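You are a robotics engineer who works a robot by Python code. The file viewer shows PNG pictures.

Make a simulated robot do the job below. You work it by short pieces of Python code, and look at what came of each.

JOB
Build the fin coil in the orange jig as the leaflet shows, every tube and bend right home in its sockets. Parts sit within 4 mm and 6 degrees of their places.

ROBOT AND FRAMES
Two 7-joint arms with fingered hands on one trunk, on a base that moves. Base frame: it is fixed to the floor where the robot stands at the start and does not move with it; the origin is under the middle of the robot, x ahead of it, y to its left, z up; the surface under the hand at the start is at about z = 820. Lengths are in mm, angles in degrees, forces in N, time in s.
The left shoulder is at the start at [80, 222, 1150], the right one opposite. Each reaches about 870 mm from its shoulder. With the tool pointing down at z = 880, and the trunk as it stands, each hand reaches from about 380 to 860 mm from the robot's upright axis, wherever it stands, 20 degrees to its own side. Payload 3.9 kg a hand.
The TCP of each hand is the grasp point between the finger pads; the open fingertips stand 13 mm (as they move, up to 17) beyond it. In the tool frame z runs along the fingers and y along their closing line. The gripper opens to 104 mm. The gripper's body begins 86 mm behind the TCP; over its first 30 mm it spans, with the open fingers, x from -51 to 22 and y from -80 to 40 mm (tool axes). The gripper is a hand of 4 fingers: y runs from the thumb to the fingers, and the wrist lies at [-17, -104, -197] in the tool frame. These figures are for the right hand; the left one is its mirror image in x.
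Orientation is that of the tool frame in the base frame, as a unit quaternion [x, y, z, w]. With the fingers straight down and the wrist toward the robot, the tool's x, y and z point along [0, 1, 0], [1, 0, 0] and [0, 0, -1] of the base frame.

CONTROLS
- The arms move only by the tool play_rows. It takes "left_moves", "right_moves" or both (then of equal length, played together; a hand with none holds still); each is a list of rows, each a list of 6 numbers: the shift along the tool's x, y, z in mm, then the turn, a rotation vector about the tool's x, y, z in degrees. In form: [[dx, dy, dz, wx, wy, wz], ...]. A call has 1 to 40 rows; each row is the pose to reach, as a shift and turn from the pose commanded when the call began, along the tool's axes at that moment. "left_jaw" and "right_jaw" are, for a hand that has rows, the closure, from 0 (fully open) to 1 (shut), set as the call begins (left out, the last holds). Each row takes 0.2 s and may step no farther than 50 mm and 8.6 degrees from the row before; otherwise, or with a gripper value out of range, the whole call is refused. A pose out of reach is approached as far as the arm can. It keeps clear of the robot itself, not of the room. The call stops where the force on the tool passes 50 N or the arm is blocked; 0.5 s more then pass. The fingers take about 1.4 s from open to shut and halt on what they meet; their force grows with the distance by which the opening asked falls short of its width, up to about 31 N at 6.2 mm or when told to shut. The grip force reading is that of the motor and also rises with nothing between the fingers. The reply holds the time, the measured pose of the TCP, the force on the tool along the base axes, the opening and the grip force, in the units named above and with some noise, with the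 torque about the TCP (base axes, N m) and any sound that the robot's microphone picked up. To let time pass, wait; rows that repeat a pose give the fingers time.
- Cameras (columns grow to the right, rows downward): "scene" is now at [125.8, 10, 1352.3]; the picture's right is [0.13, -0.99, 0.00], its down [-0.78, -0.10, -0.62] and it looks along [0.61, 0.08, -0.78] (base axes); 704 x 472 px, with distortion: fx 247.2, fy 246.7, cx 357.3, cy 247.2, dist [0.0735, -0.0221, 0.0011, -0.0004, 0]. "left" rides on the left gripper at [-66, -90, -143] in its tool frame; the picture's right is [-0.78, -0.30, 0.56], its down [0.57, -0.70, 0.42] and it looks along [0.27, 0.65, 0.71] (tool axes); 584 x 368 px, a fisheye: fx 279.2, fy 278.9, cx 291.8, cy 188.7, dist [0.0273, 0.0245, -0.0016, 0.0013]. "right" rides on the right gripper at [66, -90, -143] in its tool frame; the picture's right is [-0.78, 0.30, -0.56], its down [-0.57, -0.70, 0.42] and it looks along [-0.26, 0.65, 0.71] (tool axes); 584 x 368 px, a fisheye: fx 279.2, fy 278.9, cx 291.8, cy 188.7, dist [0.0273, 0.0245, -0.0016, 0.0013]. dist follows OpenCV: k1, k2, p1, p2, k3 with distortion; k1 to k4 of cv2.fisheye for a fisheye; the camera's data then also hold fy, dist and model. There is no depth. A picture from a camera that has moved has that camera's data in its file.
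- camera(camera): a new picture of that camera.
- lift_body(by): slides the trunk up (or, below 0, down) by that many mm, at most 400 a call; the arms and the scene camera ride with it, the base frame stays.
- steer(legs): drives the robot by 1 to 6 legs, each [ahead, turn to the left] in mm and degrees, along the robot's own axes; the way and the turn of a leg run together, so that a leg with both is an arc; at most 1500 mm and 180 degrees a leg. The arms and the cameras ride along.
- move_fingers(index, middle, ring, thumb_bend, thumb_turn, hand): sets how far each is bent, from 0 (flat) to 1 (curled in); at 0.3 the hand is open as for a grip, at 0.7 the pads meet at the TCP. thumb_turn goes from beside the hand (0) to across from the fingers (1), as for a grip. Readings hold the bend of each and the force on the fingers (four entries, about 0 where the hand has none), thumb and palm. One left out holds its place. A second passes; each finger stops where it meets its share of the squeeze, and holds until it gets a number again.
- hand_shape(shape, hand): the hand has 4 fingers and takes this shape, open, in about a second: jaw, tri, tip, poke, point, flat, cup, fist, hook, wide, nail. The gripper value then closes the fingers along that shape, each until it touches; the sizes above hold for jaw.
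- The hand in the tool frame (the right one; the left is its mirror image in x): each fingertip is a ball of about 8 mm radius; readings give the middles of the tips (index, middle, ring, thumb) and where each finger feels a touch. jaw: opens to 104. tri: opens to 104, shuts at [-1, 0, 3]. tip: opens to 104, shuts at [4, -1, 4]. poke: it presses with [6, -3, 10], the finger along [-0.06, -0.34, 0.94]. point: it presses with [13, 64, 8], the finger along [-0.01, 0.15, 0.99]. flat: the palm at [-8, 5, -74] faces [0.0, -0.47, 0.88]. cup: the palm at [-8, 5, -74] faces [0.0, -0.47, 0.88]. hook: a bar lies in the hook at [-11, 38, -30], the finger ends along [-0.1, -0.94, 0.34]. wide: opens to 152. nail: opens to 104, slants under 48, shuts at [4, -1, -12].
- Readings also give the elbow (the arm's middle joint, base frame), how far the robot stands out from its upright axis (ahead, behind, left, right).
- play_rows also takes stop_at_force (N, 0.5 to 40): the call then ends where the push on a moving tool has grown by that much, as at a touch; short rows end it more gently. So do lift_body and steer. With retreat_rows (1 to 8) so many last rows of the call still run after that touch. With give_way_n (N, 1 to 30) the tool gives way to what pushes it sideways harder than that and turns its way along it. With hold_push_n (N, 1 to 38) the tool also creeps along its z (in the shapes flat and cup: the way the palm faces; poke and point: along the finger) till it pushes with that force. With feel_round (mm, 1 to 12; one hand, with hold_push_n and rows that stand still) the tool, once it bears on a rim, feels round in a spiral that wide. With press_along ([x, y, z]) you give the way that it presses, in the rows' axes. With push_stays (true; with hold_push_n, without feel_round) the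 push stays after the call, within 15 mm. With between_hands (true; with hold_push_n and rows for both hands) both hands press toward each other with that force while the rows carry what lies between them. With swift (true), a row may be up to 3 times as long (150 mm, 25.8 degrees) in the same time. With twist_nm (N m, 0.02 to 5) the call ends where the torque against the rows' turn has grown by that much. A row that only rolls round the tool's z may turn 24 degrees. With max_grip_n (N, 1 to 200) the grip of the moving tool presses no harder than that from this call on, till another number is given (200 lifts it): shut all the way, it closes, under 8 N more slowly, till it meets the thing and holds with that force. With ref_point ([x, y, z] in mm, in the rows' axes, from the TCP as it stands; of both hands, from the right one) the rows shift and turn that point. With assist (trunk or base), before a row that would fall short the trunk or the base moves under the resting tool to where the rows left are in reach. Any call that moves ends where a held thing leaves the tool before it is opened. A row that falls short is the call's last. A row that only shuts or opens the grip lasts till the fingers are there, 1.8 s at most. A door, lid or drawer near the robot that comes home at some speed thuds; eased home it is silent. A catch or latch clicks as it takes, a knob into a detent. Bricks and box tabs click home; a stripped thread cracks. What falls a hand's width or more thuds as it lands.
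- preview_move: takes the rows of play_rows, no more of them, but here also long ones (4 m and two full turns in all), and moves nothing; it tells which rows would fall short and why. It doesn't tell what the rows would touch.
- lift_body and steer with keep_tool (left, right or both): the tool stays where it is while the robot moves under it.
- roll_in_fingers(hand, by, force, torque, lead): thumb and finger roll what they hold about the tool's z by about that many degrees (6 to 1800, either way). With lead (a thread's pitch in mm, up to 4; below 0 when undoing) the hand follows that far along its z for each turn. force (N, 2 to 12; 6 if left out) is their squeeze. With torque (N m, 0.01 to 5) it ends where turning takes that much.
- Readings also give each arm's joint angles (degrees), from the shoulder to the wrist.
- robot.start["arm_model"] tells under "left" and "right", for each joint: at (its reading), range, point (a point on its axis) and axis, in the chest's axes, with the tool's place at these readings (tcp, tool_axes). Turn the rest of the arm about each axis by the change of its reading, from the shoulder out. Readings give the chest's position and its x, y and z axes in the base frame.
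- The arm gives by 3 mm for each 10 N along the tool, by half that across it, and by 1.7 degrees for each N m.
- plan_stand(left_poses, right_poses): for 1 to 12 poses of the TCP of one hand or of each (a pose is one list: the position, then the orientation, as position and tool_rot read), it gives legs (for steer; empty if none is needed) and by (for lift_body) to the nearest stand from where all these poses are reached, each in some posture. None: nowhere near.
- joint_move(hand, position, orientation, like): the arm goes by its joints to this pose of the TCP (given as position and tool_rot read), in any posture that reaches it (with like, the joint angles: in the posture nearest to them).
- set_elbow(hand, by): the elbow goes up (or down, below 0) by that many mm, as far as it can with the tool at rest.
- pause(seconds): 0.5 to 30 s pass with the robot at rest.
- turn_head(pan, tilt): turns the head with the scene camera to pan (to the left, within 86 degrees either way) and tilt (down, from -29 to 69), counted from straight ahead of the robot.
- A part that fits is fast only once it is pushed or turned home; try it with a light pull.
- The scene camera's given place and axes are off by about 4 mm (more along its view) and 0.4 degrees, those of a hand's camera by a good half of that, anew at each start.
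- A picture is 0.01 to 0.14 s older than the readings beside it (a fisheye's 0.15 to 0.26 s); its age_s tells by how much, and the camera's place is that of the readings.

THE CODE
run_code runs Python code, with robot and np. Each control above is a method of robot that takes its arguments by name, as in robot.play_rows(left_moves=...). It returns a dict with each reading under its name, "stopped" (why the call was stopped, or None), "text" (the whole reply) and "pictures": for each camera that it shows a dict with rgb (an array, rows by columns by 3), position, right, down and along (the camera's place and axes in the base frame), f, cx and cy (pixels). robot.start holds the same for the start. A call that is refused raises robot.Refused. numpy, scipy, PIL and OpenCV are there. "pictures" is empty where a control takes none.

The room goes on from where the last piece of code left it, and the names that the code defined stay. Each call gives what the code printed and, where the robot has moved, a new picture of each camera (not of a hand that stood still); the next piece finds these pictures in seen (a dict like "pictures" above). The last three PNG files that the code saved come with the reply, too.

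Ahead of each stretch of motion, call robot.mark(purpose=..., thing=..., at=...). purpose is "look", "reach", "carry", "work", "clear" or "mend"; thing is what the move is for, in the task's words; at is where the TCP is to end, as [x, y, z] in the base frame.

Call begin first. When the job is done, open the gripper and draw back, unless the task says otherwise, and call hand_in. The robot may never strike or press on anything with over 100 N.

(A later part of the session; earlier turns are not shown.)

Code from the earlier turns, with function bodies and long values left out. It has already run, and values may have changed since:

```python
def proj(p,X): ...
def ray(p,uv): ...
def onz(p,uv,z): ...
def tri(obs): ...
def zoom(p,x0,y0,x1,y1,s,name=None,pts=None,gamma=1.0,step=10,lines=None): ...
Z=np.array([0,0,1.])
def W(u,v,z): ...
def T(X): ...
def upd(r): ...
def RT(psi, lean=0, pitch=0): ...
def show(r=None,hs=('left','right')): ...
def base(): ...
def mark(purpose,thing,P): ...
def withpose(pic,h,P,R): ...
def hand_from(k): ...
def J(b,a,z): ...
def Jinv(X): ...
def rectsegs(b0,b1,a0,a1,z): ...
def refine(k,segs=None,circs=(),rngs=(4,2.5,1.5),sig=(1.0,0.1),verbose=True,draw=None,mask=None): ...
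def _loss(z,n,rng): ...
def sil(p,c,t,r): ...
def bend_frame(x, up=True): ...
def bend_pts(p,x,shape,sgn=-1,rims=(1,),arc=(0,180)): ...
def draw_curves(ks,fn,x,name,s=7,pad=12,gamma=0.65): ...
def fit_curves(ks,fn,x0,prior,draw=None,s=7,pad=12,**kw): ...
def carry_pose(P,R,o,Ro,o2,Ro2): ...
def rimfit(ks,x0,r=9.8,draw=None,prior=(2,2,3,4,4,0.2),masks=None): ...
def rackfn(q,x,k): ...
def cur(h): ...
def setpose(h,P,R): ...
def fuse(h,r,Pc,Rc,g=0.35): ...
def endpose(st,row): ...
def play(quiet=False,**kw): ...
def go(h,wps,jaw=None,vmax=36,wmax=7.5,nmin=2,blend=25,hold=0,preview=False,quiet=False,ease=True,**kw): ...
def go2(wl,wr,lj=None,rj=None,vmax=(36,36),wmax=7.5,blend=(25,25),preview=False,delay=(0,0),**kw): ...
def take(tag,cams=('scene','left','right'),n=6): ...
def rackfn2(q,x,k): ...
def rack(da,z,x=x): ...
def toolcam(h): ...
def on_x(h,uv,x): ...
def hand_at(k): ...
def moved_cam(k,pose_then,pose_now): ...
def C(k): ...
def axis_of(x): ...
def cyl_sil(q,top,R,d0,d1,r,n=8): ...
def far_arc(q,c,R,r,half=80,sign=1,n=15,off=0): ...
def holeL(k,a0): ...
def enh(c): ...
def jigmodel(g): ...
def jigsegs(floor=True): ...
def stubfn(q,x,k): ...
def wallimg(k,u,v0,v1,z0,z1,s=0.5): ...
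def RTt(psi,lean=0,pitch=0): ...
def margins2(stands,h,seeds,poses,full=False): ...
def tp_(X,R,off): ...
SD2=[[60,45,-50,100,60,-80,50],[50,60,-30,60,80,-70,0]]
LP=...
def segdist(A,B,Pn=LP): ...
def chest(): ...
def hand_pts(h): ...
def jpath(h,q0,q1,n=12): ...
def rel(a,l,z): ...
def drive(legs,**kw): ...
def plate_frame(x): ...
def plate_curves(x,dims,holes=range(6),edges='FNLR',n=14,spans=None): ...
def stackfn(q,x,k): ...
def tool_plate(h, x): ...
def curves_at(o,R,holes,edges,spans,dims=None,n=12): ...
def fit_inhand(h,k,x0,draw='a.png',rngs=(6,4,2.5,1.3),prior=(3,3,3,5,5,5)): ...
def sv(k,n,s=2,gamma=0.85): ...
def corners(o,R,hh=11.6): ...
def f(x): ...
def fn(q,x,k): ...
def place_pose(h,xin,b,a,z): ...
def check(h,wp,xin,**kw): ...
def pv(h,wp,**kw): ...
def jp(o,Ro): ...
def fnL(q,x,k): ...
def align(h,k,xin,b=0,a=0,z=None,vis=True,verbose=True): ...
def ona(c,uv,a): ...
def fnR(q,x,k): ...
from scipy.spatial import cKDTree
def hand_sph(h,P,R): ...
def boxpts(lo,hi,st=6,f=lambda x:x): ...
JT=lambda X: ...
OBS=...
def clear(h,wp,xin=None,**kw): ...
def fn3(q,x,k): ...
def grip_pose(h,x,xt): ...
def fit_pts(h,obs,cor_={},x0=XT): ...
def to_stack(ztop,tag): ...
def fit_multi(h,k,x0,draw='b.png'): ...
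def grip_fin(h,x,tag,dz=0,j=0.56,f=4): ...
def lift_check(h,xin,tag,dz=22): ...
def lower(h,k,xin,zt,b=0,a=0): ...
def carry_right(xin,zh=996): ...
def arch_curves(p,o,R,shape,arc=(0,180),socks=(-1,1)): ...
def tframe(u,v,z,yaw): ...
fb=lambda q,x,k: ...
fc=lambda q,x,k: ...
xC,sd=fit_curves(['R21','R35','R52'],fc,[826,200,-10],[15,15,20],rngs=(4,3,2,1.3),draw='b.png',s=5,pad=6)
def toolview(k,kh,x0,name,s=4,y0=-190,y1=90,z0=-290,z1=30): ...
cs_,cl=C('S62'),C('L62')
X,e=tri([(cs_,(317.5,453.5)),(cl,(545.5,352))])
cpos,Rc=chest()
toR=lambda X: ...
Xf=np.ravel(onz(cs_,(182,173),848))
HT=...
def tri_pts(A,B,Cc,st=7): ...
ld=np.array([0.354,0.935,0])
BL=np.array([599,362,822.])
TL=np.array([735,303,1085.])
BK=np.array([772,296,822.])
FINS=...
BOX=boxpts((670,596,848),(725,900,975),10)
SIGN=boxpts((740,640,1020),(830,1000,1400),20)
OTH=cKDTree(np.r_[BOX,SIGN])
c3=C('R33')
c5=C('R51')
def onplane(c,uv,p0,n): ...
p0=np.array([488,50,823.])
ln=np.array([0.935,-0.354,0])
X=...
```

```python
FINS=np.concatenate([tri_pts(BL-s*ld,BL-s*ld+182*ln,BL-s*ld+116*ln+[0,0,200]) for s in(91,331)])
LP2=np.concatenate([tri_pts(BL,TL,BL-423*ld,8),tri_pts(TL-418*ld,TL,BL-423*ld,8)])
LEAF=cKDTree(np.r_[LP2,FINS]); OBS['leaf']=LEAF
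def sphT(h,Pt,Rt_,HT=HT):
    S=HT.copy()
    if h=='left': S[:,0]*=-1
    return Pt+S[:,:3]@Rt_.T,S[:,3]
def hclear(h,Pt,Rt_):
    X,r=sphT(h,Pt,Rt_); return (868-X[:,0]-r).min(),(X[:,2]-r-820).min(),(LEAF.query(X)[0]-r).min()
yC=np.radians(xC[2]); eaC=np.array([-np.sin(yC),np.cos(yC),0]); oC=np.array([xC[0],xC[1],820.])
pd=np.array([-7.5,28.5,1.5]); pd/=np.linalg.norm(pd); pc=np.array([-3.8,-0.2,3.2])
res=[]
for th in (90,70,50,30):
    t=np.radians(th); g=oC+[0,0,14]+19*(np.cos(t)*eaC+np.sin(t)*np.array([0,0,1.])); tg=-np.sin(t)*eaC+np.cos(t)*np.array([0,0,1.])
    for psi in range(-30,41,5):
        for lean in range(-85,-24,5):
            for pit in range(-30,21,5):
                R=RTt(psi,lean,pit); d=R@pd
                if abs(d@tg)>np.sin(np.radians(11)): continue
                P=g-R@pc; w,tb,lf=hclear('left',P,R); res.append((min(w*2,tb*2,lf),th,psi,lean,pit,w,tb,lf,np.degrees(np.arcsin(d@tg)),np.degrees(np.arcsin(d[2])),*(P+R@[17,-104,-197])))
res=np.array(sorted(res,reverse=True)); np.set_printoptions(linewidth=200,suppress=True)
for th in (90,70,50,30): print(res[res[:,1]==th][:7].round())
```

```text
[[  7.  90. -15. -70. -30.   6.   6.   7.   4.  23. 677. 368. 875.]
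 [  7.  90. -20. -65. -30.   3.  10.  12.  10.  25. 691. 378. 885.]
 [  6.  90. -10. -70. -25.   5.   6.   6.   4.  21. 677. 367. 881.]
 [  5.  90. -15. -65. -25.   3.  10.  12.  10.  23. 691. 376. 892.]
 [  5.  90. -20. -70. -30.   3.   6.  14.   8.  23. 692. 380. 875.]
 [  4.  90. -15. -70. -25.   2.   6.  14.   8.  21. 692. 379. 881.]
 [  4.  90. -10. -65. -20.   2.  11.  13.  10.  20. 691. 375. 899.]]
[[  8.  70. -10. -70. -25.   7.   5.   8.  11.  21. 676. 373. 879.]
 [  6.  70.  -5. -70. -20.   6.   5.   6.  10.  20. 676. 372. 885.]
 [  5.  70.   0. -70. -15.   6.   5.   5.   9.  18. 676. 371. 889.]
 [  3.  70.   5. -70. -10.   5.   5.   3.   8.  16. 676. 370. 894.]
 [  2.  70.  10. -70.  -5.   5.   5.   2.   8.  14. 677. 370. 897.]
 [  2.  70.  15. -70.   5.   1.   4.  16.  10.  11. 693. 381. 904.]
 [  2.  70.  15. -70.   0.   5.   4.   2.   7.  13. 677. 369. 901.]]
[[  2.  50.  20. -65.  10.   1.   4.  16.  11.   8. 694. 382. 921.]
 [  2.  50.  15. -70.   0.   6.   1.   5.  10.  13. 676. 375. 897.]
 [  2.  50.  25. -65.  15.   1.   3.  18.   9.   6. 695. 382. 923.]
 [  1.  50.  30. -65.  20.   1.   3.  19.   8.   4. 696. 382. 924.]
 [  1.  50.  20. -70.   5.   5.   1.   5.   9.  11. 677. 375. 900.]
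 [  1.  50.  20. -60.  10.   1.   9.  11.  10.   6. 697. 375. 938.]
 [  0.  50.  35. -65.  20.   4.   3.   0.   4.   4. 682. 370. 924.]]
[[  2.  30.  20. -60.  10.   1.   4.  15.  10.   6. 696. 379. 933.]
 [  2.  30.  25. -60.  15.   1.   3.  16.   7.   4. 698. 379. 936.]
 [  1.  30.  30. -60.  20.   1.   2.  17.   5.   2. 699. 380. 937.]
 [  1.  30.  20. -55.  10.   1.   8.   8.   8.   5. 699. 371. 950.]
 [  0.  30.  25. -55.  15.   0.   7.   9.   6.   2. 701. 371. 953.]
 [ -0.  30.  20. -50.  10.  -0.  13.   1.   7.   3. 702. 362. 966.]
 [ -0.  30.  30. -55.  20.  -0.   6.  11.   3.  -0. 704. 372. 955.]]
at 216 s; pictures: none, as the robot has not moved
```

```python
rng=np.random.default_rng(0)
bendC=np.array([oC+[0,0,14]+19*(np.cos(t)*eaC+np.sin(t)*np.array([0,0,1.])) for t in np.linspace(0,np.pi,13)]+[oC+g*19*eaC+[0,0,z] for g in(-1,1) for z in(3,8)])
HW=HT.copy(); HW[0]=[10,38,4,7.5]; HW[1]=[10,44,-13,8.5]; HW[2]=[10,45,-35,9.5]; HW[17]=[0,-39,3,8]; HW[18]=[0,-44,-15,10]; HW[19]=[0,-43,-43,13]
def hclear(h,Pt,Rt_,H=HT):
    X,r=sphT(h,Pt,Rt_,H); return (868-X[:,0]-r).min(),(X[:,2]-r-820).min(),(LEAF.query(X)[0]-r).min()
res=[]
for psi in range(-100,-60,5):
    for lean in range(-50,51,5):
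        for pit in range(-15,6,5):
            R=RTt(psi,lean,pit); d=R@np.array([-9.5,66,1.2]); d/=np.linalg.norm(d)
            if abs(d@np.cross(eaC,[0,0,1]))>0.05: continue
            P=oC+[0,0,17]-R@np.array([-4.7,-0.5,3.3]); w,tb,lf=hclear('left',P,R,HW); res.append((min(w*1.5,lf),psi,lean,pit,w,tb,lf,np.degrees(np.arcsin(d[2])),*(P+R@[17,-104,-197])))
res2=np.array(sorted(res,reverse=True)); print(res2[:14].round())
res=[]
for th in (90,60,30,0):
    t=np.radians(th); g=oC+[0,0,14]+19*(np.cos(t)*eaC+np.sin(t)*np.array([0,0,1.])); tg=-np.sin(t)*eaC+np.cos(t)*np.array([0,0,1.])
    for psi in range(-180,-30,10):
        for lean in range(-40,71,10):
            for pit in range(-40,61,10):
                R=RTt(psi,lean,pit); d=R@pd
                if abs(d@tg)>np.sin(np.radians(11)): continue
                P=g-R@pc; w,tb,lf=hclear('left',P,R); X,r=sphT('left',P,R); db=(np.linalg.norm(X[:,None]-bendC,axis=2).min(1)-r-8).min()
                if tb>1 and db>1: res.append((min(w*1.5,lf),th,psi,lean,pit,w,tb,lf,db,np.degrees(np.arcsin(d@tg)),np.degrees(np.arcsin(d[2])),*(P+R@[17,-104,-197])))
res3=np.array(sorted(res,reverse=True))
for th in (90,60,30,0): print(res3[res3[:,1]==th][:6].round())
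```

```text
[[   8.  -70.   15.  -15.    5.    1.   18.   11.  756.  336. 1004.]
 [   6.  -70.   20.  -15.   10.    2.    6.   10.  743.  331. 1001.]
 [   5.  -70.   15.  -10.    3.    4.    7.    6.  759.  321. 1016.]
 [   0.  -70.   10.  -15.    0.    0.   21.   12.  770.  341. 1005.]
 [  -3.  -70.   10.  -10.   -2.    4.   21.    7.  773.  326. 1017.]
 [  -5.  -70.   20.  -10.    8.    5.   -5.    6.  744.  316. 1013.]
 [  -5.  -70.   10.   -5.   -4.    7.    8.    2.  777.  311. 1028.]
 [  -6.  -65.   20.  -15.   10.    2.   -6.   10.  732.  323. 1001.]
 [  -6.  -75.   10.    0.   -4.    8.    7.   -2.  790.  298. 1038.]
 [  -7.  -70.    5.  -15.   -5.   -0.   24.   13.  784.  346. 1005.]
 [  -8.  -70.   10.    0.   -5.    8.   -4.   -2.  781.  294. 1038.]
 [  -9.  -70.   15.   -5.    1.    7.   -9.    2.  761.  305. 1027.]
 [  -9.  -75.   10.    5.   -6.    5.    4.   -7.  793.  280. 1046.]
 [ -11.  -70.    5.  -10.   -7.    3.   24.    8.  788.  332. 1017.]]
[[  32.   90. -130.    0.   60.   22.    7.   41.    4.    5.  -60.  767.   95. 1043.]
 [  31.   90. -140.    0.   60.   21.    7.   31.    5.    0.  -60.  750.  107. 1043.]
 [  31.   90. -120.    0.   60.   21.    7.   51.    2.   10.  -60.  787.   86. 1043.]
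 [  29.   90. -130.    0.   50.   20.   10.   44.    3.   11.  -51.  789.  121. 1061.]
 [  29.   90. -130.  -10.   60.   19.    8.   60.    5.   -1.  -54.  792.   74. 1036.]
 [  28.   90. -140.  -10.   60.   19.    8.   51.    5.   -7.  -54.  771.   82. 1036.]]
[[  31.   60. -120.    0.   50.   21.    7.   46.    4.   -8.  -51.  802.  125. 1059.]
 [  29.   60. -140.   10.   40.   20.    9.   31.    5.   -8.  -44.  779.  193. 1071.]
 [  29.   60. -120.   10.   30.   20.   12.   32.    3.   10.  -34.  806.  211. 1076.]
 [  29.   60. -130.   10.   30.   19.   12.   36.    5.    4.  -34.  807.  215. 1076.]
 [  28.   60. -130.   10.   40.   21.    9.   28.    5.   -2.  -44.  782.  184. 1071.]
 [  28.   60. -120.   10.   40.   23.    9.   28.    5.    3.  -44.  788.  177. 1071.]]
[[  31.   30. -120.   40.    0.   21.   12.   37.    4.    8.  -12.  781.  364. 1010.]
 [  30.   30. -130.   40.   10.   20.   10.   32.    5.   -0.  -19.  776.  348. 1022.]
 [  29.   30. -130.   30.   10.   20.   10.   40.    5.   -1.  -18.  801.  327. 1040.]
 [  29.   30. -120.   50.  -10.   19.   14.   35.    4.   11.   -7.  788.  398.  975.]
 [  28.   30. -120.   60.  -10.   19.    9.   28.    4.    9.   -9.  770.  408.  951.]
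 [  28.   30. -120.   30.    0.   19.   13.   49.    4.    9.  -10.  807.  348. 1027.]]
[[  38.    0.  -90.   40.  -20.   27.    3.   38.    4.    3.    3.  744.  386.  964.]
 [  38.    0. -100.   30.  -10.   25.    5.   50.    5.   -1.   -1.  779.  367. 1000.]
 [  36.    0. -100.   40.  -10.   26.    6.   36.    5.   -4.   -4.  752.  372.  985.]
 [  36.    0.  -90.   30.  -20.   24.    2.   48.    3.    7.    7.  768.  386.  977.]
 [  36.    0. -110.   30.    0.   24.    3.   40.    5.  -10.  -10.  784.  346. 1018.]
 [  36.    0. -100.   30.  -20.   24.    2.   53.    4.    7.    7.  797.  394.  977.]]
at 216 s; pictures: none, as the robot has not moved
```

```python
import itertools,time
t0=time.time()
ST=np.array(list(itertools.product(range(-180,21,50),range(150,701,75),range(-90,11,15),(1150,1300))),float); print(len(ST))
SL=[[40,45,-50,100,50,-80,50],[30,70,-10,90,90,-80,10]]
PS={'stack':((618,417,858),RTt(-90)),'plate':((634,486,835),RTt(-90)),'jigH':((334,86,1015),RTt(0)),'jigL':((334,86,935),RTt(0)),'bendC':((826,215,843),RTt(-125,40,5)),'bendC0':((826,220,834),RTt(-100,35,-12))}
M=margins2(ST,'left',SL,list(PS.values())); print(time.time()-t0)
def top(M,cols,n=10):
    s=M[:,cols].min(1); i=np.argsort(-s)[:n]; print(np.c_[ST[i],s[i],M[i]].round())
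print(list(PS)); top(M,[0,1,2,3]); top(M,[0,1,2,3,4]); top(M,[0,1,2,3,5]); top(M,[4]); top(M,[5])
```

```text
560
6.6389381885528564
['stack', 'plate', 'jigH', 'jigL', 'bendC', 'bendC0']
[[ -30.  300.    0. 1150.   29.   39.   36.   31.   29. -120. -111.]
 [ -80.  375.  -15. 1150.   29.   41.   39.   30.   29. -128. -122.]
 [ -30.  375.  -15. 1150.   29.   45.   43.   30.   29.  -78.  -68.]
 [ -80.  450.  -30. 1150.   28.   48.   46.   29.   28.  -95.  -88.]
 [  20.  450.  -30. 1150.   28.   33.   37.   30.   28.   32.   43.]
 [  20.  375.  -15. 1150.   28.   42.   47.   31.   28.  -26.  -18.]
 [ -30.  450.  -30. 1150.   28.   45.   50.   30.   28.  -45.  -35.]
 [-130.  450.  -30. 1150.   28.   43.   41.   29.   28. -145. -137.]
 [-130.  375.  -30. 1150.   28.   41.   37.   29.   28. -121. -117.]
 [  20.  525.  -45. 1150.   27.   27.   31.   29.   27.   50.   56.]]
[[  20.  450.  -30. 1150.   28.   33.   37.   30.   28.   32.   43.]
 [  20.  525.  -45. 1150.   27.   27.   31.   29.   27.   50.   56.]
 [  20.  600.  -60. 1150.   25.   25.   27.   26.   26.   54.   60.]
 [ -30.  450.  -45. 1150.   25.   38.   44.   28.   25.   33.   42.]
 [ -30.  525.  -60. 1150.   24.   33.   36.   26.   24.   43.   50.]
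 [  20.  675.  -75. 1150.   24.   26.   26.   24.   25.   50.   57.]
 [  20.  375.  -30. 1150.   23.   32.   39.   23.   23.   53.   57.]
 [ -30.  600.  -75. 1150.   23.   32.   32.   23.   23.   40.   48.]
 [  20.  525.  -60. 1150.   22.   22.   26.   28.   22.   66.   71.]
 [  20.  450.  -45. 1150.   22.   27.   31.   28.   22.   64.   67.]]
[[  20.  450.  -30. 1150.   28.   33.   37.   30.   28.   32.   43.]
 [  20.  525.  -45. 1150.   27.   27.   31.   29.   27.   50.   56.]
 [  20.  600.  -60. 1150.   25.   25.   27.   26.   26.   54.   60.]
 [ -30.  450.  -45. 1150.   25.   38.   44.   28.   25.   33.   42.]
 [ -30.  525.  -60. 1150.   24.   33.   36.   26.   24.   43.   50.]
 [  20.  675.  -60. 1150.   24.   31.   31.   24.   25.   -8.   34.]
 [  20.  675.  -75. 1150.   24.   26.   26.   24.   25.   50.   57.]
 [  20.  375.  -30. 1150.   23.   32.   39.   23.   23.   53.   57.]
 [ -30.  600.  -75. 1150.   23.   32.   32.   23.   23.   40.   48.]
 [  20.  600.  -45. 1150.   23.   33.   33.   26.   26.  -14.   23.]]
[[  20.  600.  -75. 1150.   66.   21.   24.   24.   23.   66.   69.]
 [  20.  525.  -60. 1150.   66.   22.   26.   28.   22.   66.   71.]
 [  20.  450.  -45. 1150.   64.   27.   31.   28.   22.   64.   67.]
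 [  20.  450.  -60. 1150.   64.   21.   28.   15.   14.   64.   64.]
 [  20.  300.  -30. 1150.   61.   35.   45.    6.    7.   61.   61.]
 [  20.  375.  -60. 1150.   60.   23.   25.    0.   -9.   60.   58.]
 [  20.  375.  -45. 1150.   59.   26.   34.   11.   11.   59.   68.]
 [  20.  525.  -75. 1150.   58.   19.   25.   18.   16.   58.   54.]
 [  20.  675.  -90. 1150.   57.   24.   26.   20.   22.   57.   57.]
 [  20.  225.  -30. 1150.   57.   40.   44.  -97.  -82.   57.   56.]]
[[  20.  525.  -60. 1150.   71.   22.   26.   28.   22.   66.   71.]
 [  20.  600.  -75. 1150.   69.   21.   24.   24.   23.   66.   69.]
 [  20.  375.  -45. 1150.   68.   26.   34.   11.   11.   59.   68.]
 [  20.  450.  -45. 1150.   67.   27.   31.   28.   22.   64.   67.]
 [  20.  450.  -60. 1150.   64.   21.   28.   15.   14.   64.   64.]
 [  20.  300.  -45. 1150.   62.   29.   31.  -37.  -42.   55.   62.]
 [ -30.  375.  -60. 1150.   61.   30.   28.   -5.   -6.   54.   61.]
 [  20.  300.  -30. 1150.   61.   35.   45.    6.    7.   61.   61.]
 [  20.  600.  -60. 1150.   60.   25.   27.   26.   26.   54.   60.]
 [ -30.  450.  -60. 1150.   60.   32.   32.   15.   15.   56.   60.]]
at 216 s; pictures: none, as the robot has not moved
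```

```python
LEG=np.array([[u,v] for u in(255,290,400) for v in(475,505,568,598,-305,-340,-396)],float)
def baseclear(u,v,hd):
    a=np.radians(hd); d=LEG-[u,v]; x=d@[np.cos(a),np.sin(a)]; y=d@[-np.sin(a),np.cos(a)]
    return (np.hypot(np.maximum(np.abs(x)-115,0),np.maximum(np.abs(y)-95,0))-130).min()
L_=[]
for v in range(330,631,40):
    for hd in range(-75,-19,10):
        u=40
        while baseclear(u,v,hd)<25: u-=5
        L_.append((u,v,hd,1150))
ST=np.array(L_,float); M=margins2(ST,'left',SL,list(PS.values()))
PR={'t1':((273,441,945),RTt(10)),'t2':((312,351,1080),RTt(10)),'t1up':((273,441,1080),RTt(10)),'jL':((334,181,1110),RTt(0)),'jR':((334,-9,1110),RTt(0)),'jRl':((334,-9,985),RTt(0)),'A':((375,435,853),RTt(0)),'B':((411,21,853),RTt(0))}
MR,QR,ER=margins2(ST,'right',SD2,list(PR.values()),full=True)
print(list(PS),list(PR))
s=np.minimum(M.min(1),MR[:,:6].min(1)); i=np.argsort(-s)[:22]; print(np.c_[ST[i],s[i],M[i],MR[i]].round())
```

```text
['stack', 'plate', 'jigH', 'jigL', 'bendC', 'bendC0'] ['t1', 't2', 't1up', 'jL', 'jR', 'jRl', 'A', 'B']
[[ -25.  570.  -75. 1150.   19.   30.   31.   22.   22.   51.   56.   20.   32.   20.   39.   19.   27.   15.  -36.]
 [ -20.  530.  -75. 1150.   18.   28.   29.   19.   19.   59.   63.   19.   28.   18.   39.   34.   34.   12.   -8.]
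 [ -30.  490.  -65. 1150.   17.   31.   32.   19.   20.   55.   59.   18.   23.   17.   36.   40.   49.   14.   31.]
 [ -35.  530.  -65. 1150.   16.   33.   34.   24.   23.   45.   51.   17.   25.   16.   39.   40.   47.   18.   27.]
 [ -35.  570.  -65. 1150.   16.   34.   35.   25.   25.   32.   42.   16.   26.   16.   40.   39.   44.   22.   -5.]
 [ -45.  490.  -55. 1150.   15.   38.   40.   26.   24.   29.   40.   16.   20.   15.   30.   39.   48.   20.   44.]
 [ -30.  450.  -55. 1150.   15.   34.   35.   20.   20.   52.   56.   16.   17.   15.   24.   39.   40.   16.   47.]
 [ -30.  410.  -45. 1150.   13.   39.   43.   19.   20.   44.   49.   15.   13.   14.   14.   28.   24.   18.   43.]
 [  -5.  410.  -55. 1150.   11.   28.   32.   11.   11.   59.   67.   15.   14.   14.   17.   33.   29.   12.   48.]
 [ -10.  450.  -65. 1150.   10.   27.   29.   10.   10.   61.   68.   16.   19.   15.   28.   40.   46.   10.   36.]
 [ -10.  490.  -75. 1150.   10.   26.   26.   10.   10.   60.   56.   18.   25.   17.   40.   39.   38.    8.   20.]
 [   5.  370.  -45. 1150.    7.   29.   36.   10.   10.   59.   66.   14.   10.   13.    7.   17.   13.   13.   32.]
 [ -20.  370.  -35. 1150.    5.   39.   48.   19.   19.   36.   43.   13.    8.   13.    5.   14.   10.   21.   28.]
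 [  20.  370.  -55. 1150.    2.   24.   28.    3.    2.   60.   62.   15.   12.   14.   11.   23.   19.    7.   38.]
 [   5.  410.  -65. 1150.    2.   25.   26.    2.    2.   60.   58.   15.   17.   15.   23.   39.   37.    6.   39.]
 [   0.  450.  -75. 1150.    2.   25.   23.    2.    2.   51.   49.   16.   23.   16.   34.   41.   41.    4.   24.]
 [  40.  330.  -45. 1150.    2.   23.   31.    3.    2.   59.   60.   14.    8.   14.    2.    8.    5.    8.   23.]
 [ -45.  450.  -45. 1150.  -10.   41.   48.   28.   25.  -10.   20.   13.   14.   13.   19.   37.   32.   23.   51.]
 [ -45.  530.  -55. 1150.  -12.   40.   43.   27.   26.  -12.   19.   13.   20.   13.   33.   39.   48.   25.   43.]
 [ -35.  610.  -65. 1150.  -14.   36.   38.   25.   25.  -14.   21.   16.   28.   16.   40.   30.   39.   26.  -30.]
 [  25.  330.  -35. 1150.  -17.   31.   38.    9.    9.   61.   64.   13.    6.   14.  -17.    3.    1.   15.   17.]
 [ -40.  410.  -35. 1150.  -23.   44.   51.   29.   26.  -23.  -16.   11.    9.   11.    9.   22.   18.   26.   36.]]
at 216 s; pictures: none, as the robot has not moved
```

```python
P0,R0=cur('right')
wpk=[(J(0,0,975),RT(0,0,-1)),(J(20,-30,1030),RT(0,0,-5)),(rel(470,-230,1075),RT(15,0,-18))]
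print(T(wpk[-1][0])); clear('right',wpk,vmax=44)
print([T(np.ravel(onz(cs_,uv,0))).round() for uv in((0,471),(100,471),(220,471),(0,400),(0,350))])
for k in ('S0','S1','S12','S16'):
    c=C(k); print(k,T(c['position']).round(),[T(np.ravel(onz(c,uv,0))).round()[:2] for uv in((0,471),(0,350),(100,471))])
sv('S0','a.png',1.5); sv('L0','b.png',1.5)
```

```text
[ 459.57 -198.65 1075.  ]
11 right hand would fall short: row 7, 8, 9, 10, 11 (row 7: joint 4, 6 at its end (1 is at the shoulder); short by 42.0 mm and 3.0 degrees; another posture of the arm reaches the last pose; with assist the robot looks for a place from which the rows are in reach) {'leaf': (95, 'row', 7, 'part', 0), 'post': (48, 'row', 4, 'part', 7), 'tubes': (209, 'row', 0, 'part', 14)}
[array([-233., 1272.,    0.]), array([-142.,  875.,    0.]), array([-61., 418.,   0.]), array([ -22., 1516.,    0.]), array([ 160., 1743.,    0.])]
S0 [ 119.   43. 1347.] [array([-496., 1315.]), array([-207., 1844.]), array([-323.,  945.])]
S1 [ -37.   -0. 1347.] [array([-651., 1272.]), array([-363., 1800.]), array([-479.,  901.])]
S12 [ -36.   -0. 1346.] [array([-652., 1271.]), array([-363., 1798.]), array([-479.,  901.])]
S16 [ -37.   -0. 1347.] [array([-651., 1273.]), array([-362., 1802.]), array([-478.,  903.])]
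at 216 s; pictures: scene, a.png, b.png
```

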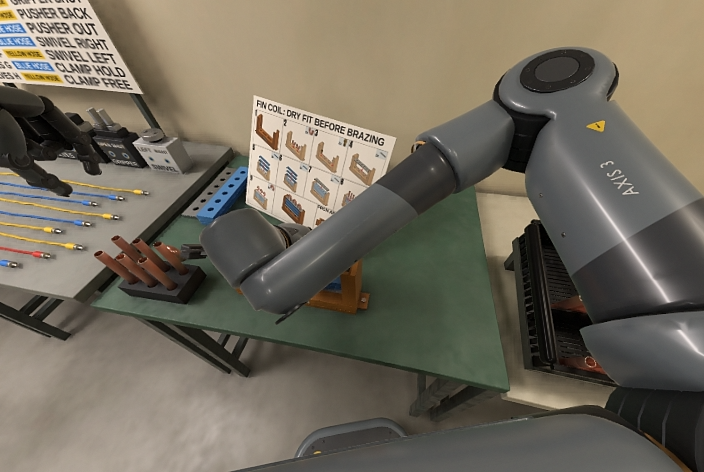

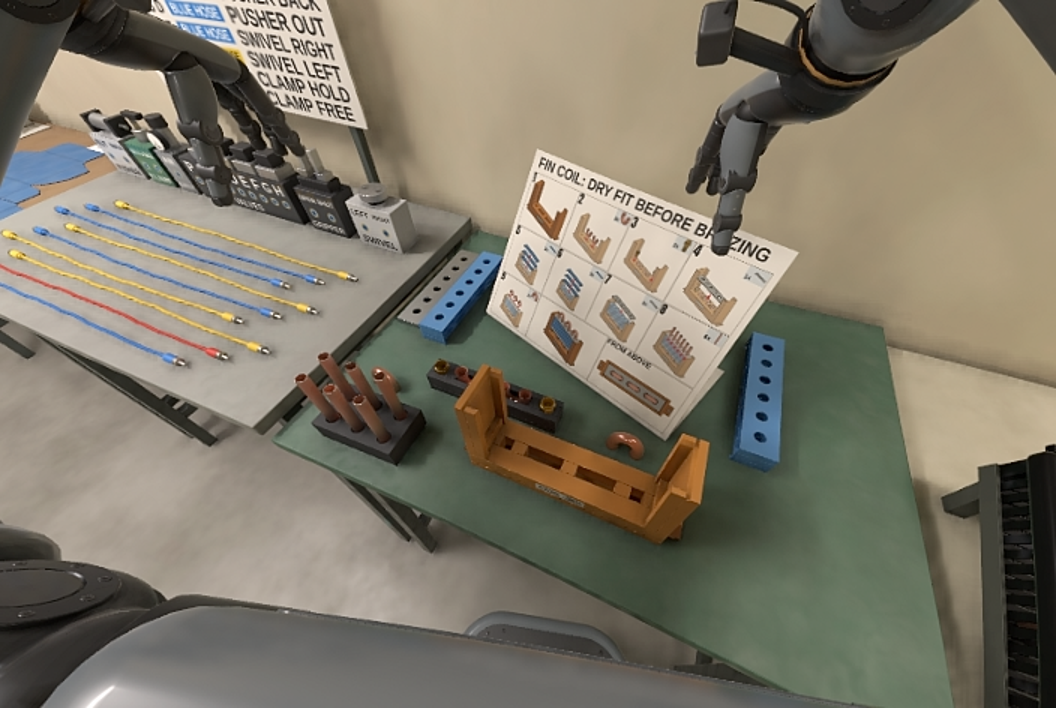

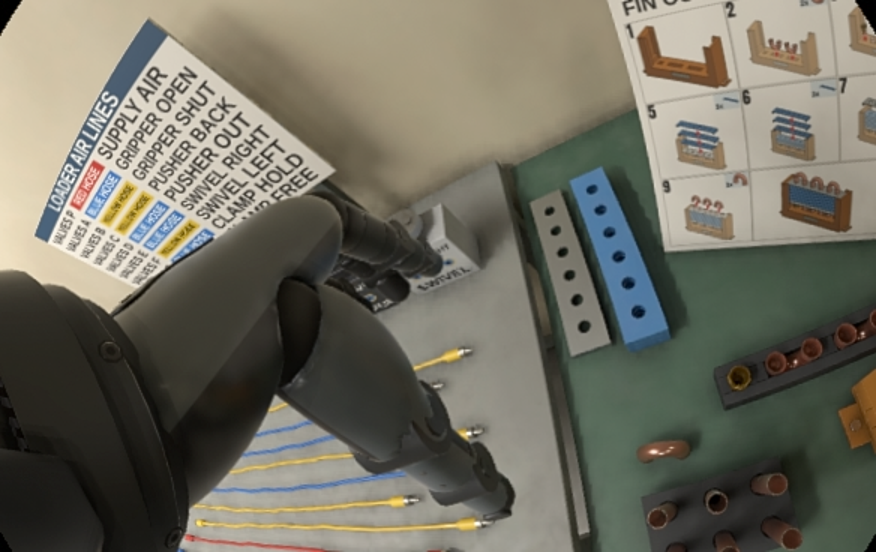

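```python
wpk=[(J(0,0,985),RT(0,0,-1)),(J(10,0,1075),RT(0,0,-8))]
if clear('right',wpk,vmax=44):
    mark('clear','blue fin',wpk[-1][0])
    r=go('right',wpk,vmax=44,quiet=True); print(r['stopped'])
    (u0,v0,_),h0=base(); tu,tv,th=-38,510,-62
    hd=np.degrees(np.arctan2(-(tv-v0),-(tu-u0))); L=np.hypot(tu-u0,tv-v0); print(hd,L)
    mark('reach','blue fin',W(618,417,858))
    r=drive([[0,float(hd-h0)],[-float(L),0]])
    print(r['stands out'])
```

```text
5 every row is in reach {'leaf': (146, 'row', 0, 'part', 3), 'post': (69, 'row', 0, 'part', 6), 'tubes': (210, 'row', 0, 'part', 14)}
None
-92.00955381302114 644.4963692682838
None (array([ -38.5,  509.1, 1144.3]), np.float64(-91.95)) [101.0, 501.2, -107.9]
[517.0, 235.0, 576.0, 313.0]
at 226 s; pictures: scene, right, left
```

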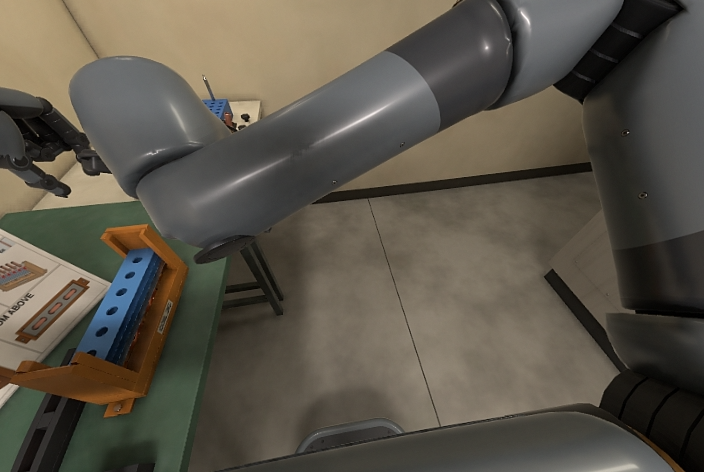

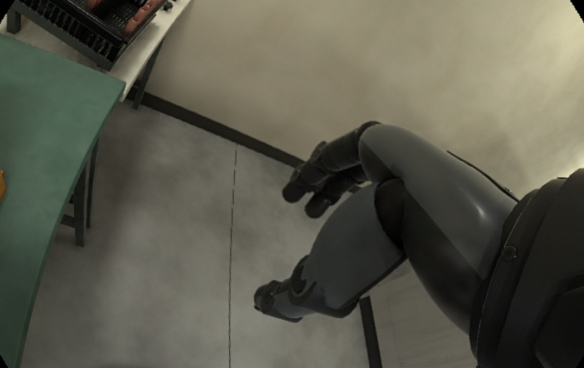

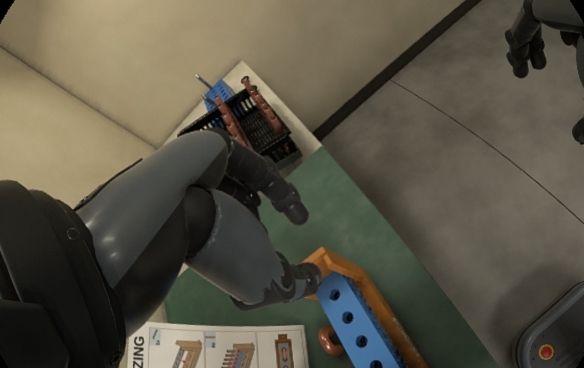

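```python
r=drive([[0,30.0]])
r=upd(robot.turn_head(pan=28,tilt=52))
take(63); sv('S63','a.png'); sv('L63','b.png'); show()
print(T(np.ravel(onz(C('S63'),(690,330),0))))
```

```text
None (array([ -38.2,  506.3, 1144.1]), np.float64(-61.74)) [99.1, 497.6, -77.6]
t 229.1 stopped None
left T [ 466.7  245.7 1139.5] ypr [-67.1   0.    0. ] F(T) [-0.1  0.2  0.2] M [ 0.   -0.01  0.  ] w 31.4 grip 0.0 tip
   tips [[-9.1, 21.4, 3.1], [10.8, -4.3, -46.4], [30.7, -6.5, -53.3], [-0.1, -22.5, 1.8]] ff [0.0, 0.1, 0.1, 0.0, 0.0, 0.0] bend [0.59, 0.93, 0.95, 0.57, 1.0]
   q [20.5, 75.0, 19.2, 131.7, 80.2, -99.9, 37.2] elbow [ 475.  606. 1098.]
right T [ 243.6  142.2 1074.9] ypr [-80.8   0.1  -7.9] F(T) [ 0.1 -0.3  0.6] M [-0.02 -0.01  0.01] w 62.4 grip 0.1 tri
   tips [[9.6, 38.7, 4.5], [-10.7, 38.8, 4.1], [-30.1, -7.1, -54.1], [0.2, -39.7, 3.7]] ff [0.1, 0.0, 0.0, 0.1, 0.0, 0.1] bend [0.46, 0.46, 0.95, 0.46, 1.0]
   q [115.8, 37.1, -83.8, 123.3, 77.8, -99.3, 127.1] elbow [ -91.   89. 1312.]
    []
[ -506.94 -1297.64     0.  ]
at 229 s; pictures: scene, right, left, a.png, b.png
```

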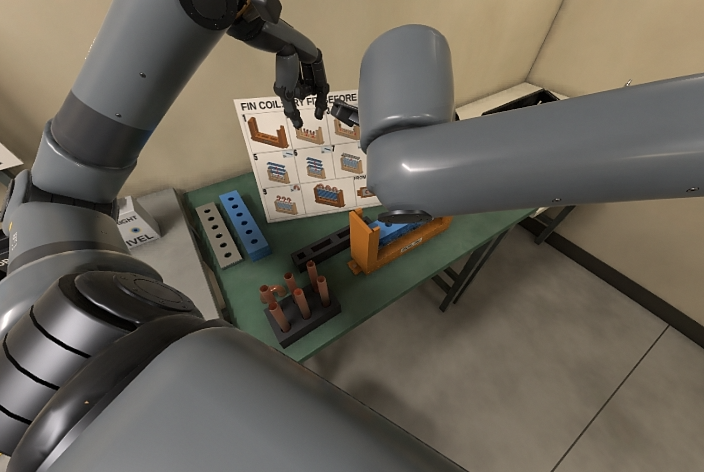

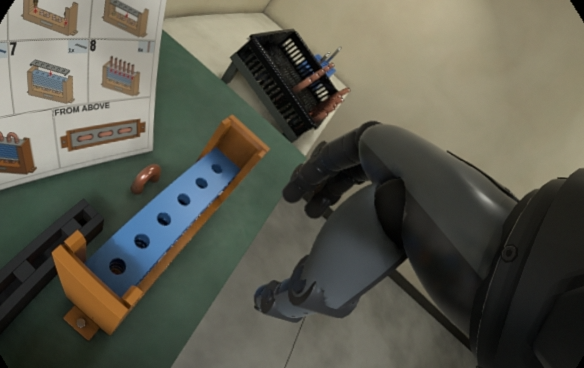

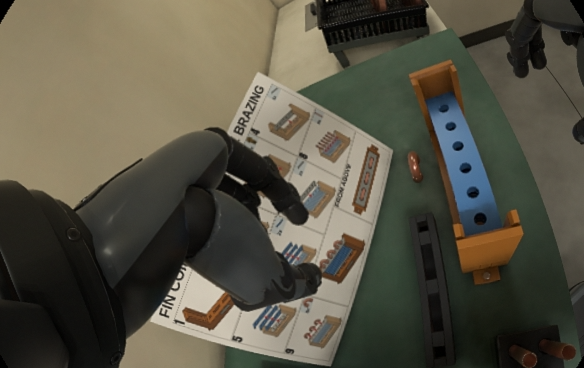

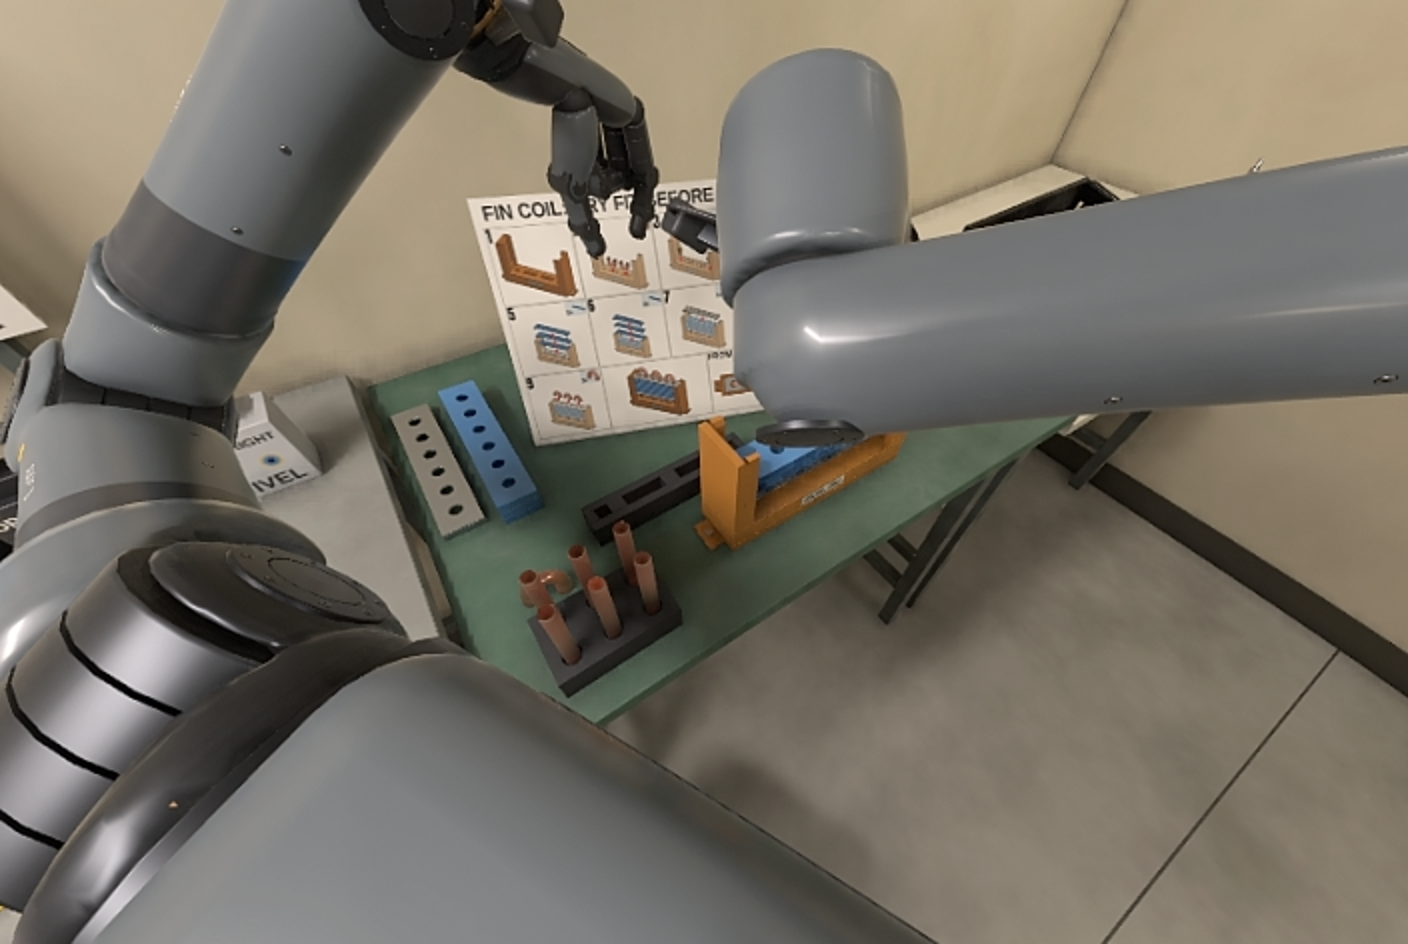

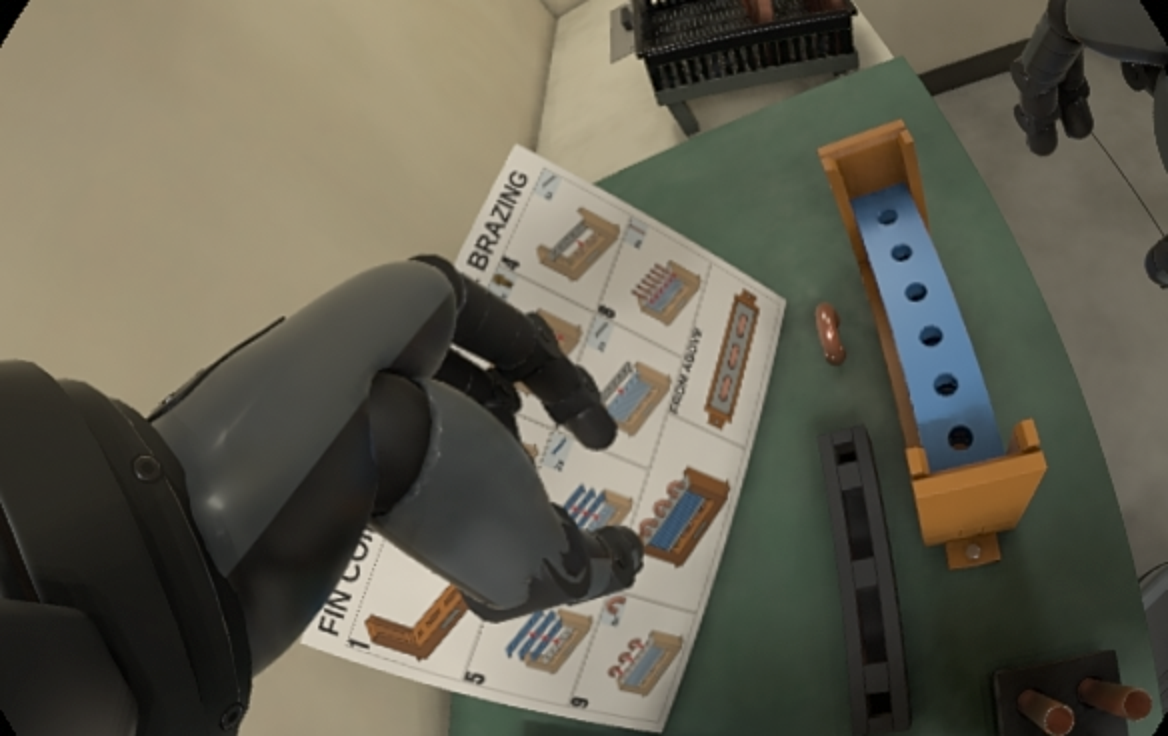

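```python
take(63,('scene',))
for k in('L63','R63','S63'): refine(k,segs=jigsegs(False))
def fnall(q,x,k):
    o,R=plate_frame(x); return curves_at(o,R,range(6),'FNLR',[(-120,120)],n=12)
XL,sd=fit_curves(['S63','L0'],fnall,[618,417,856,90,0,0],[6,6,0.01,3,0.01,0.01],rngs=(4,2.5,1.3),draw='a.png'); print(XL.round(2),sd.round(2))
XG,sd=fit_curves(['S63','L0'],fnall,[634,486,832,90,0,0],[6,6,0.01,3,0.01,0.01],rngs=(4,2.5,1.3),draw='b.png'); print(XG.round(2),sd.round(2))
c=C('S63'); print([T(np.ravel(onz(c,uv,848))).round() for uv in((175,188),(196,250),(219,318))])
RL=RT(XL[3]-180,0,-0.8)
wl=[(W(540,390,1030),RT(-82,0,0)),(W(XL[0]-4,XL[1]+4,905),RL),(W(XL[0],XL[1],877),RL)]
clear('left',wl,vmax=40)
wr=[(rel(480,-220,990),RT(-55,0,-5))]; clear('right',wr,vmax=40)
```

```text
L63 ex [-0.8   0.82  0.75  0.02  0.    0.08] inl 86 / 90 med 0.11
R63 ex [-2.41  0.31 -1.6  -0.1  -0.07  0.06] inl 80 / 90 med 0.12
S63 ex [ 0.03  0.81  0.48 -0.08 -0.03 -0.01] inl 34 / 48 med 0.22
[616.97 415.36 856.    89.71  -0.     0.  ] [0.2  0.14 0.01 0.12 0.01 0.01]
[633.23 484.68 832.    90.25   0.     0.  ] [0.21 0.16 0.01 0.13 0.01 0.01]
[array([853., 534., 848.]), array([578., 539., 848.]), array([371., 542., 848.])]
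11 every row is in reach {'leaf': (8, 'row', 10, 'part', 3), 'post': (167, 'row', 1, 'part', 0), 'tubes': (204, 'row', 2, 'part', 7)}
9 every row is in reach {'leaf': (319, 'row', 0, 'part', 0), 'post': (108, 'row', 0, 'part', 7), 'tubes': (195, 'row', 0, 'part', 8)}
at 229 s; pictures: scene, a.png, b.png
```

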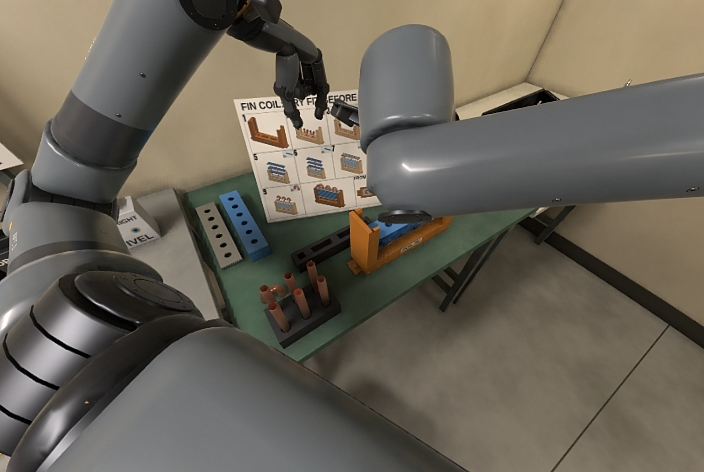

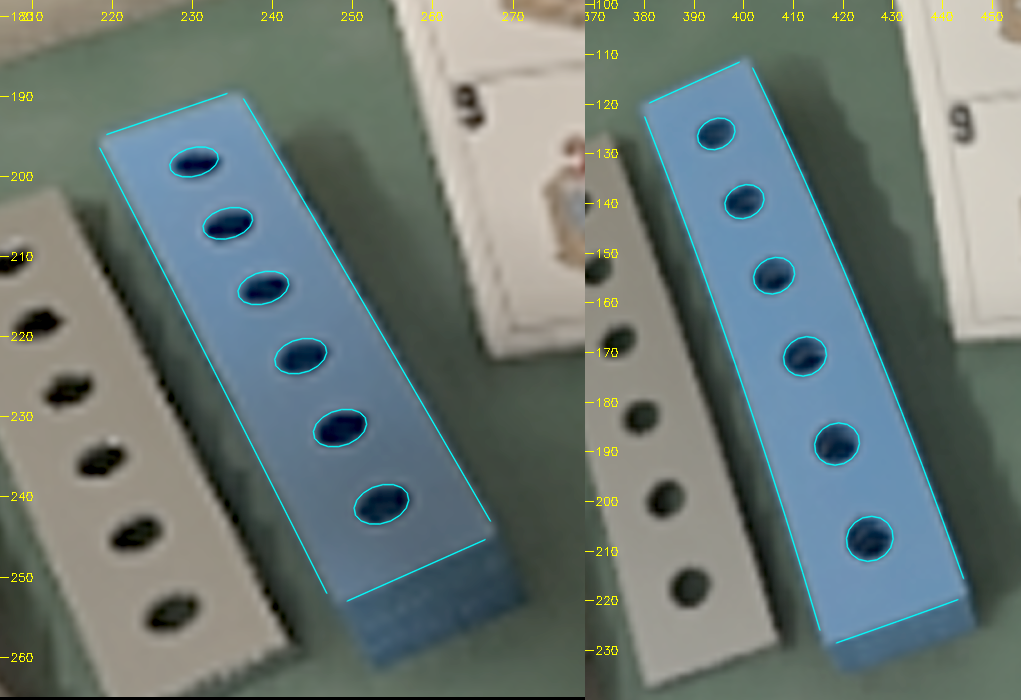

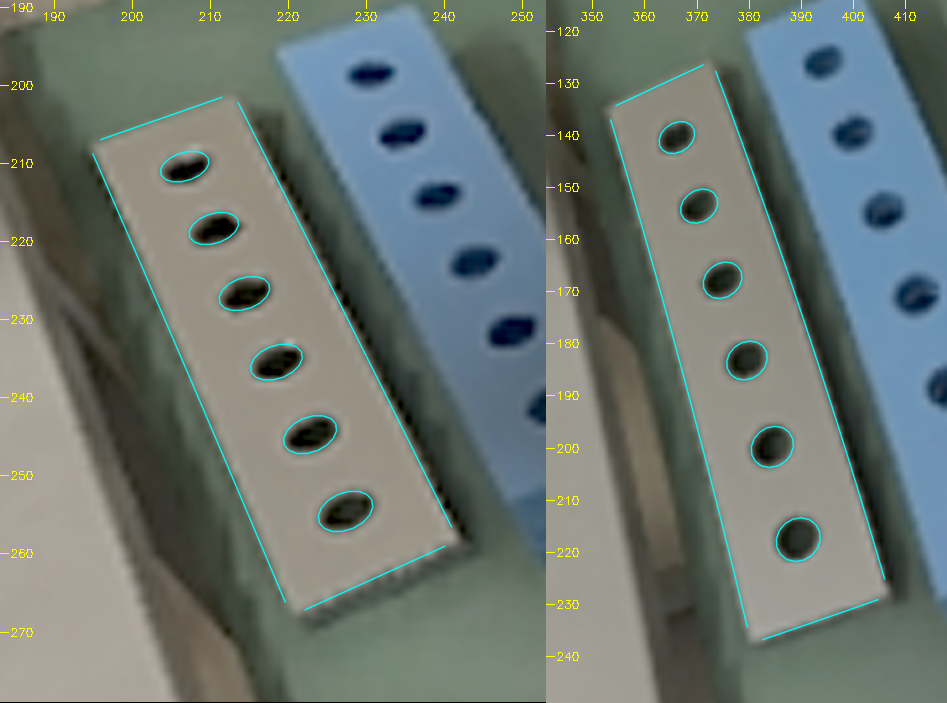

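```python
HS=np.array([[10,38,4,8],[-11,38,4,8],[10,44,-13,9],[-11,44,-13,9],[9,46,-35,10],[-12,46,-35,10],[10,30,-72,12],[-11,30,-78,12],[-33,27,-78,13],[-32,27,-46,10],[0,-39,3,9],[0,-44,-15,10],[0,-43,-43,13],[0,-33,-75,16],[-12,5,-98,30],[-14,-30,-115,34],[-17,-55,-132,33],[-17,-78,-162,35],[-17,-104,-197,45],[-17,-135,-235,42],[72,-97,-150,23]],float)
OBS['box']=OTH
mark('reach','blue fin',W(XL[0],XL[1],859))
r=upd(robot.hand_shape(shape='tri',hand='left'))
r=go2(wl,wr,lj=0.44,vmax=(36,40))
take(64,('left','scene'))
x,sd=fit_multi('left','L64',[0,0,21,0.8,0,0],draw='b.png'); print(x.round(2),sd.round(2)); sv('S64','a.png')
P,R=cur('left'); ot,Rt=tool_plate('left',x); print('top at',T(P+R@ot),'TCP',T(P))
```

```text
rows 12 9
t 233.8 stopped None
left T [616.7 415.3 878. ] ypr [-90.4   0.   -0.9] F(T) [-0.7 -0.1  0.6] M [0.   0.   0.04] w 58.3 grip 0.1 tri
   tips [[-10.1, 36.5, 4.7], [11.0, 37.6, 4.0], [30.7, -6.5, -53.3], [0.1, -38.5, 3.3]] ff [0.0, 0.0, 0.0, 0.0, 0.0, 0.0] bend [0.47, 0.48, 0.95, 0.48, 1.0]
   q [-16.7, 44.3, 40.0, 111.6, 77.3, -88.5, -38.2] elbow [353. 700. 956.]
right T [ -3.9 -19.8 990.3] ypr [-55.2   0.   -5.4] F(T) [0.  0.2 0.3] M [0. 0. 0.] w 62.4 grip 0.1 tri
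   tips [[9.6, 38.7, 4.5], [-10.7, 38.8, 4.1], [-30.1, -7.1, -54.1], [0.2, -39.7, 3.7]] ff [0.0, 0.0, 0.0, 0.0, 0.0, 0.0] bend [0.46, 0.46, 0.95, 0.46, 1.0]
   q [13.1, 33.2, -6.6, 143.2, 27.4, -103.7, 29.6] elbow [-290.  184.  915.]
    ["left joints allow a turn about the tool's z of: [160.0, -120.0]", "right joints allow a turn about the tool's z of: [30.0, -230.0]"]
[-0.39  1.36 21.33  1.13  0.25 -0.11] [0.19 0.18 0.28 0.42 0.18 0.12]
top at [616.5  413.65 856.04] TCP [616.9  415.32 877.35]
at 234 s; pictures: scene, right, left, b.png, a.png
```

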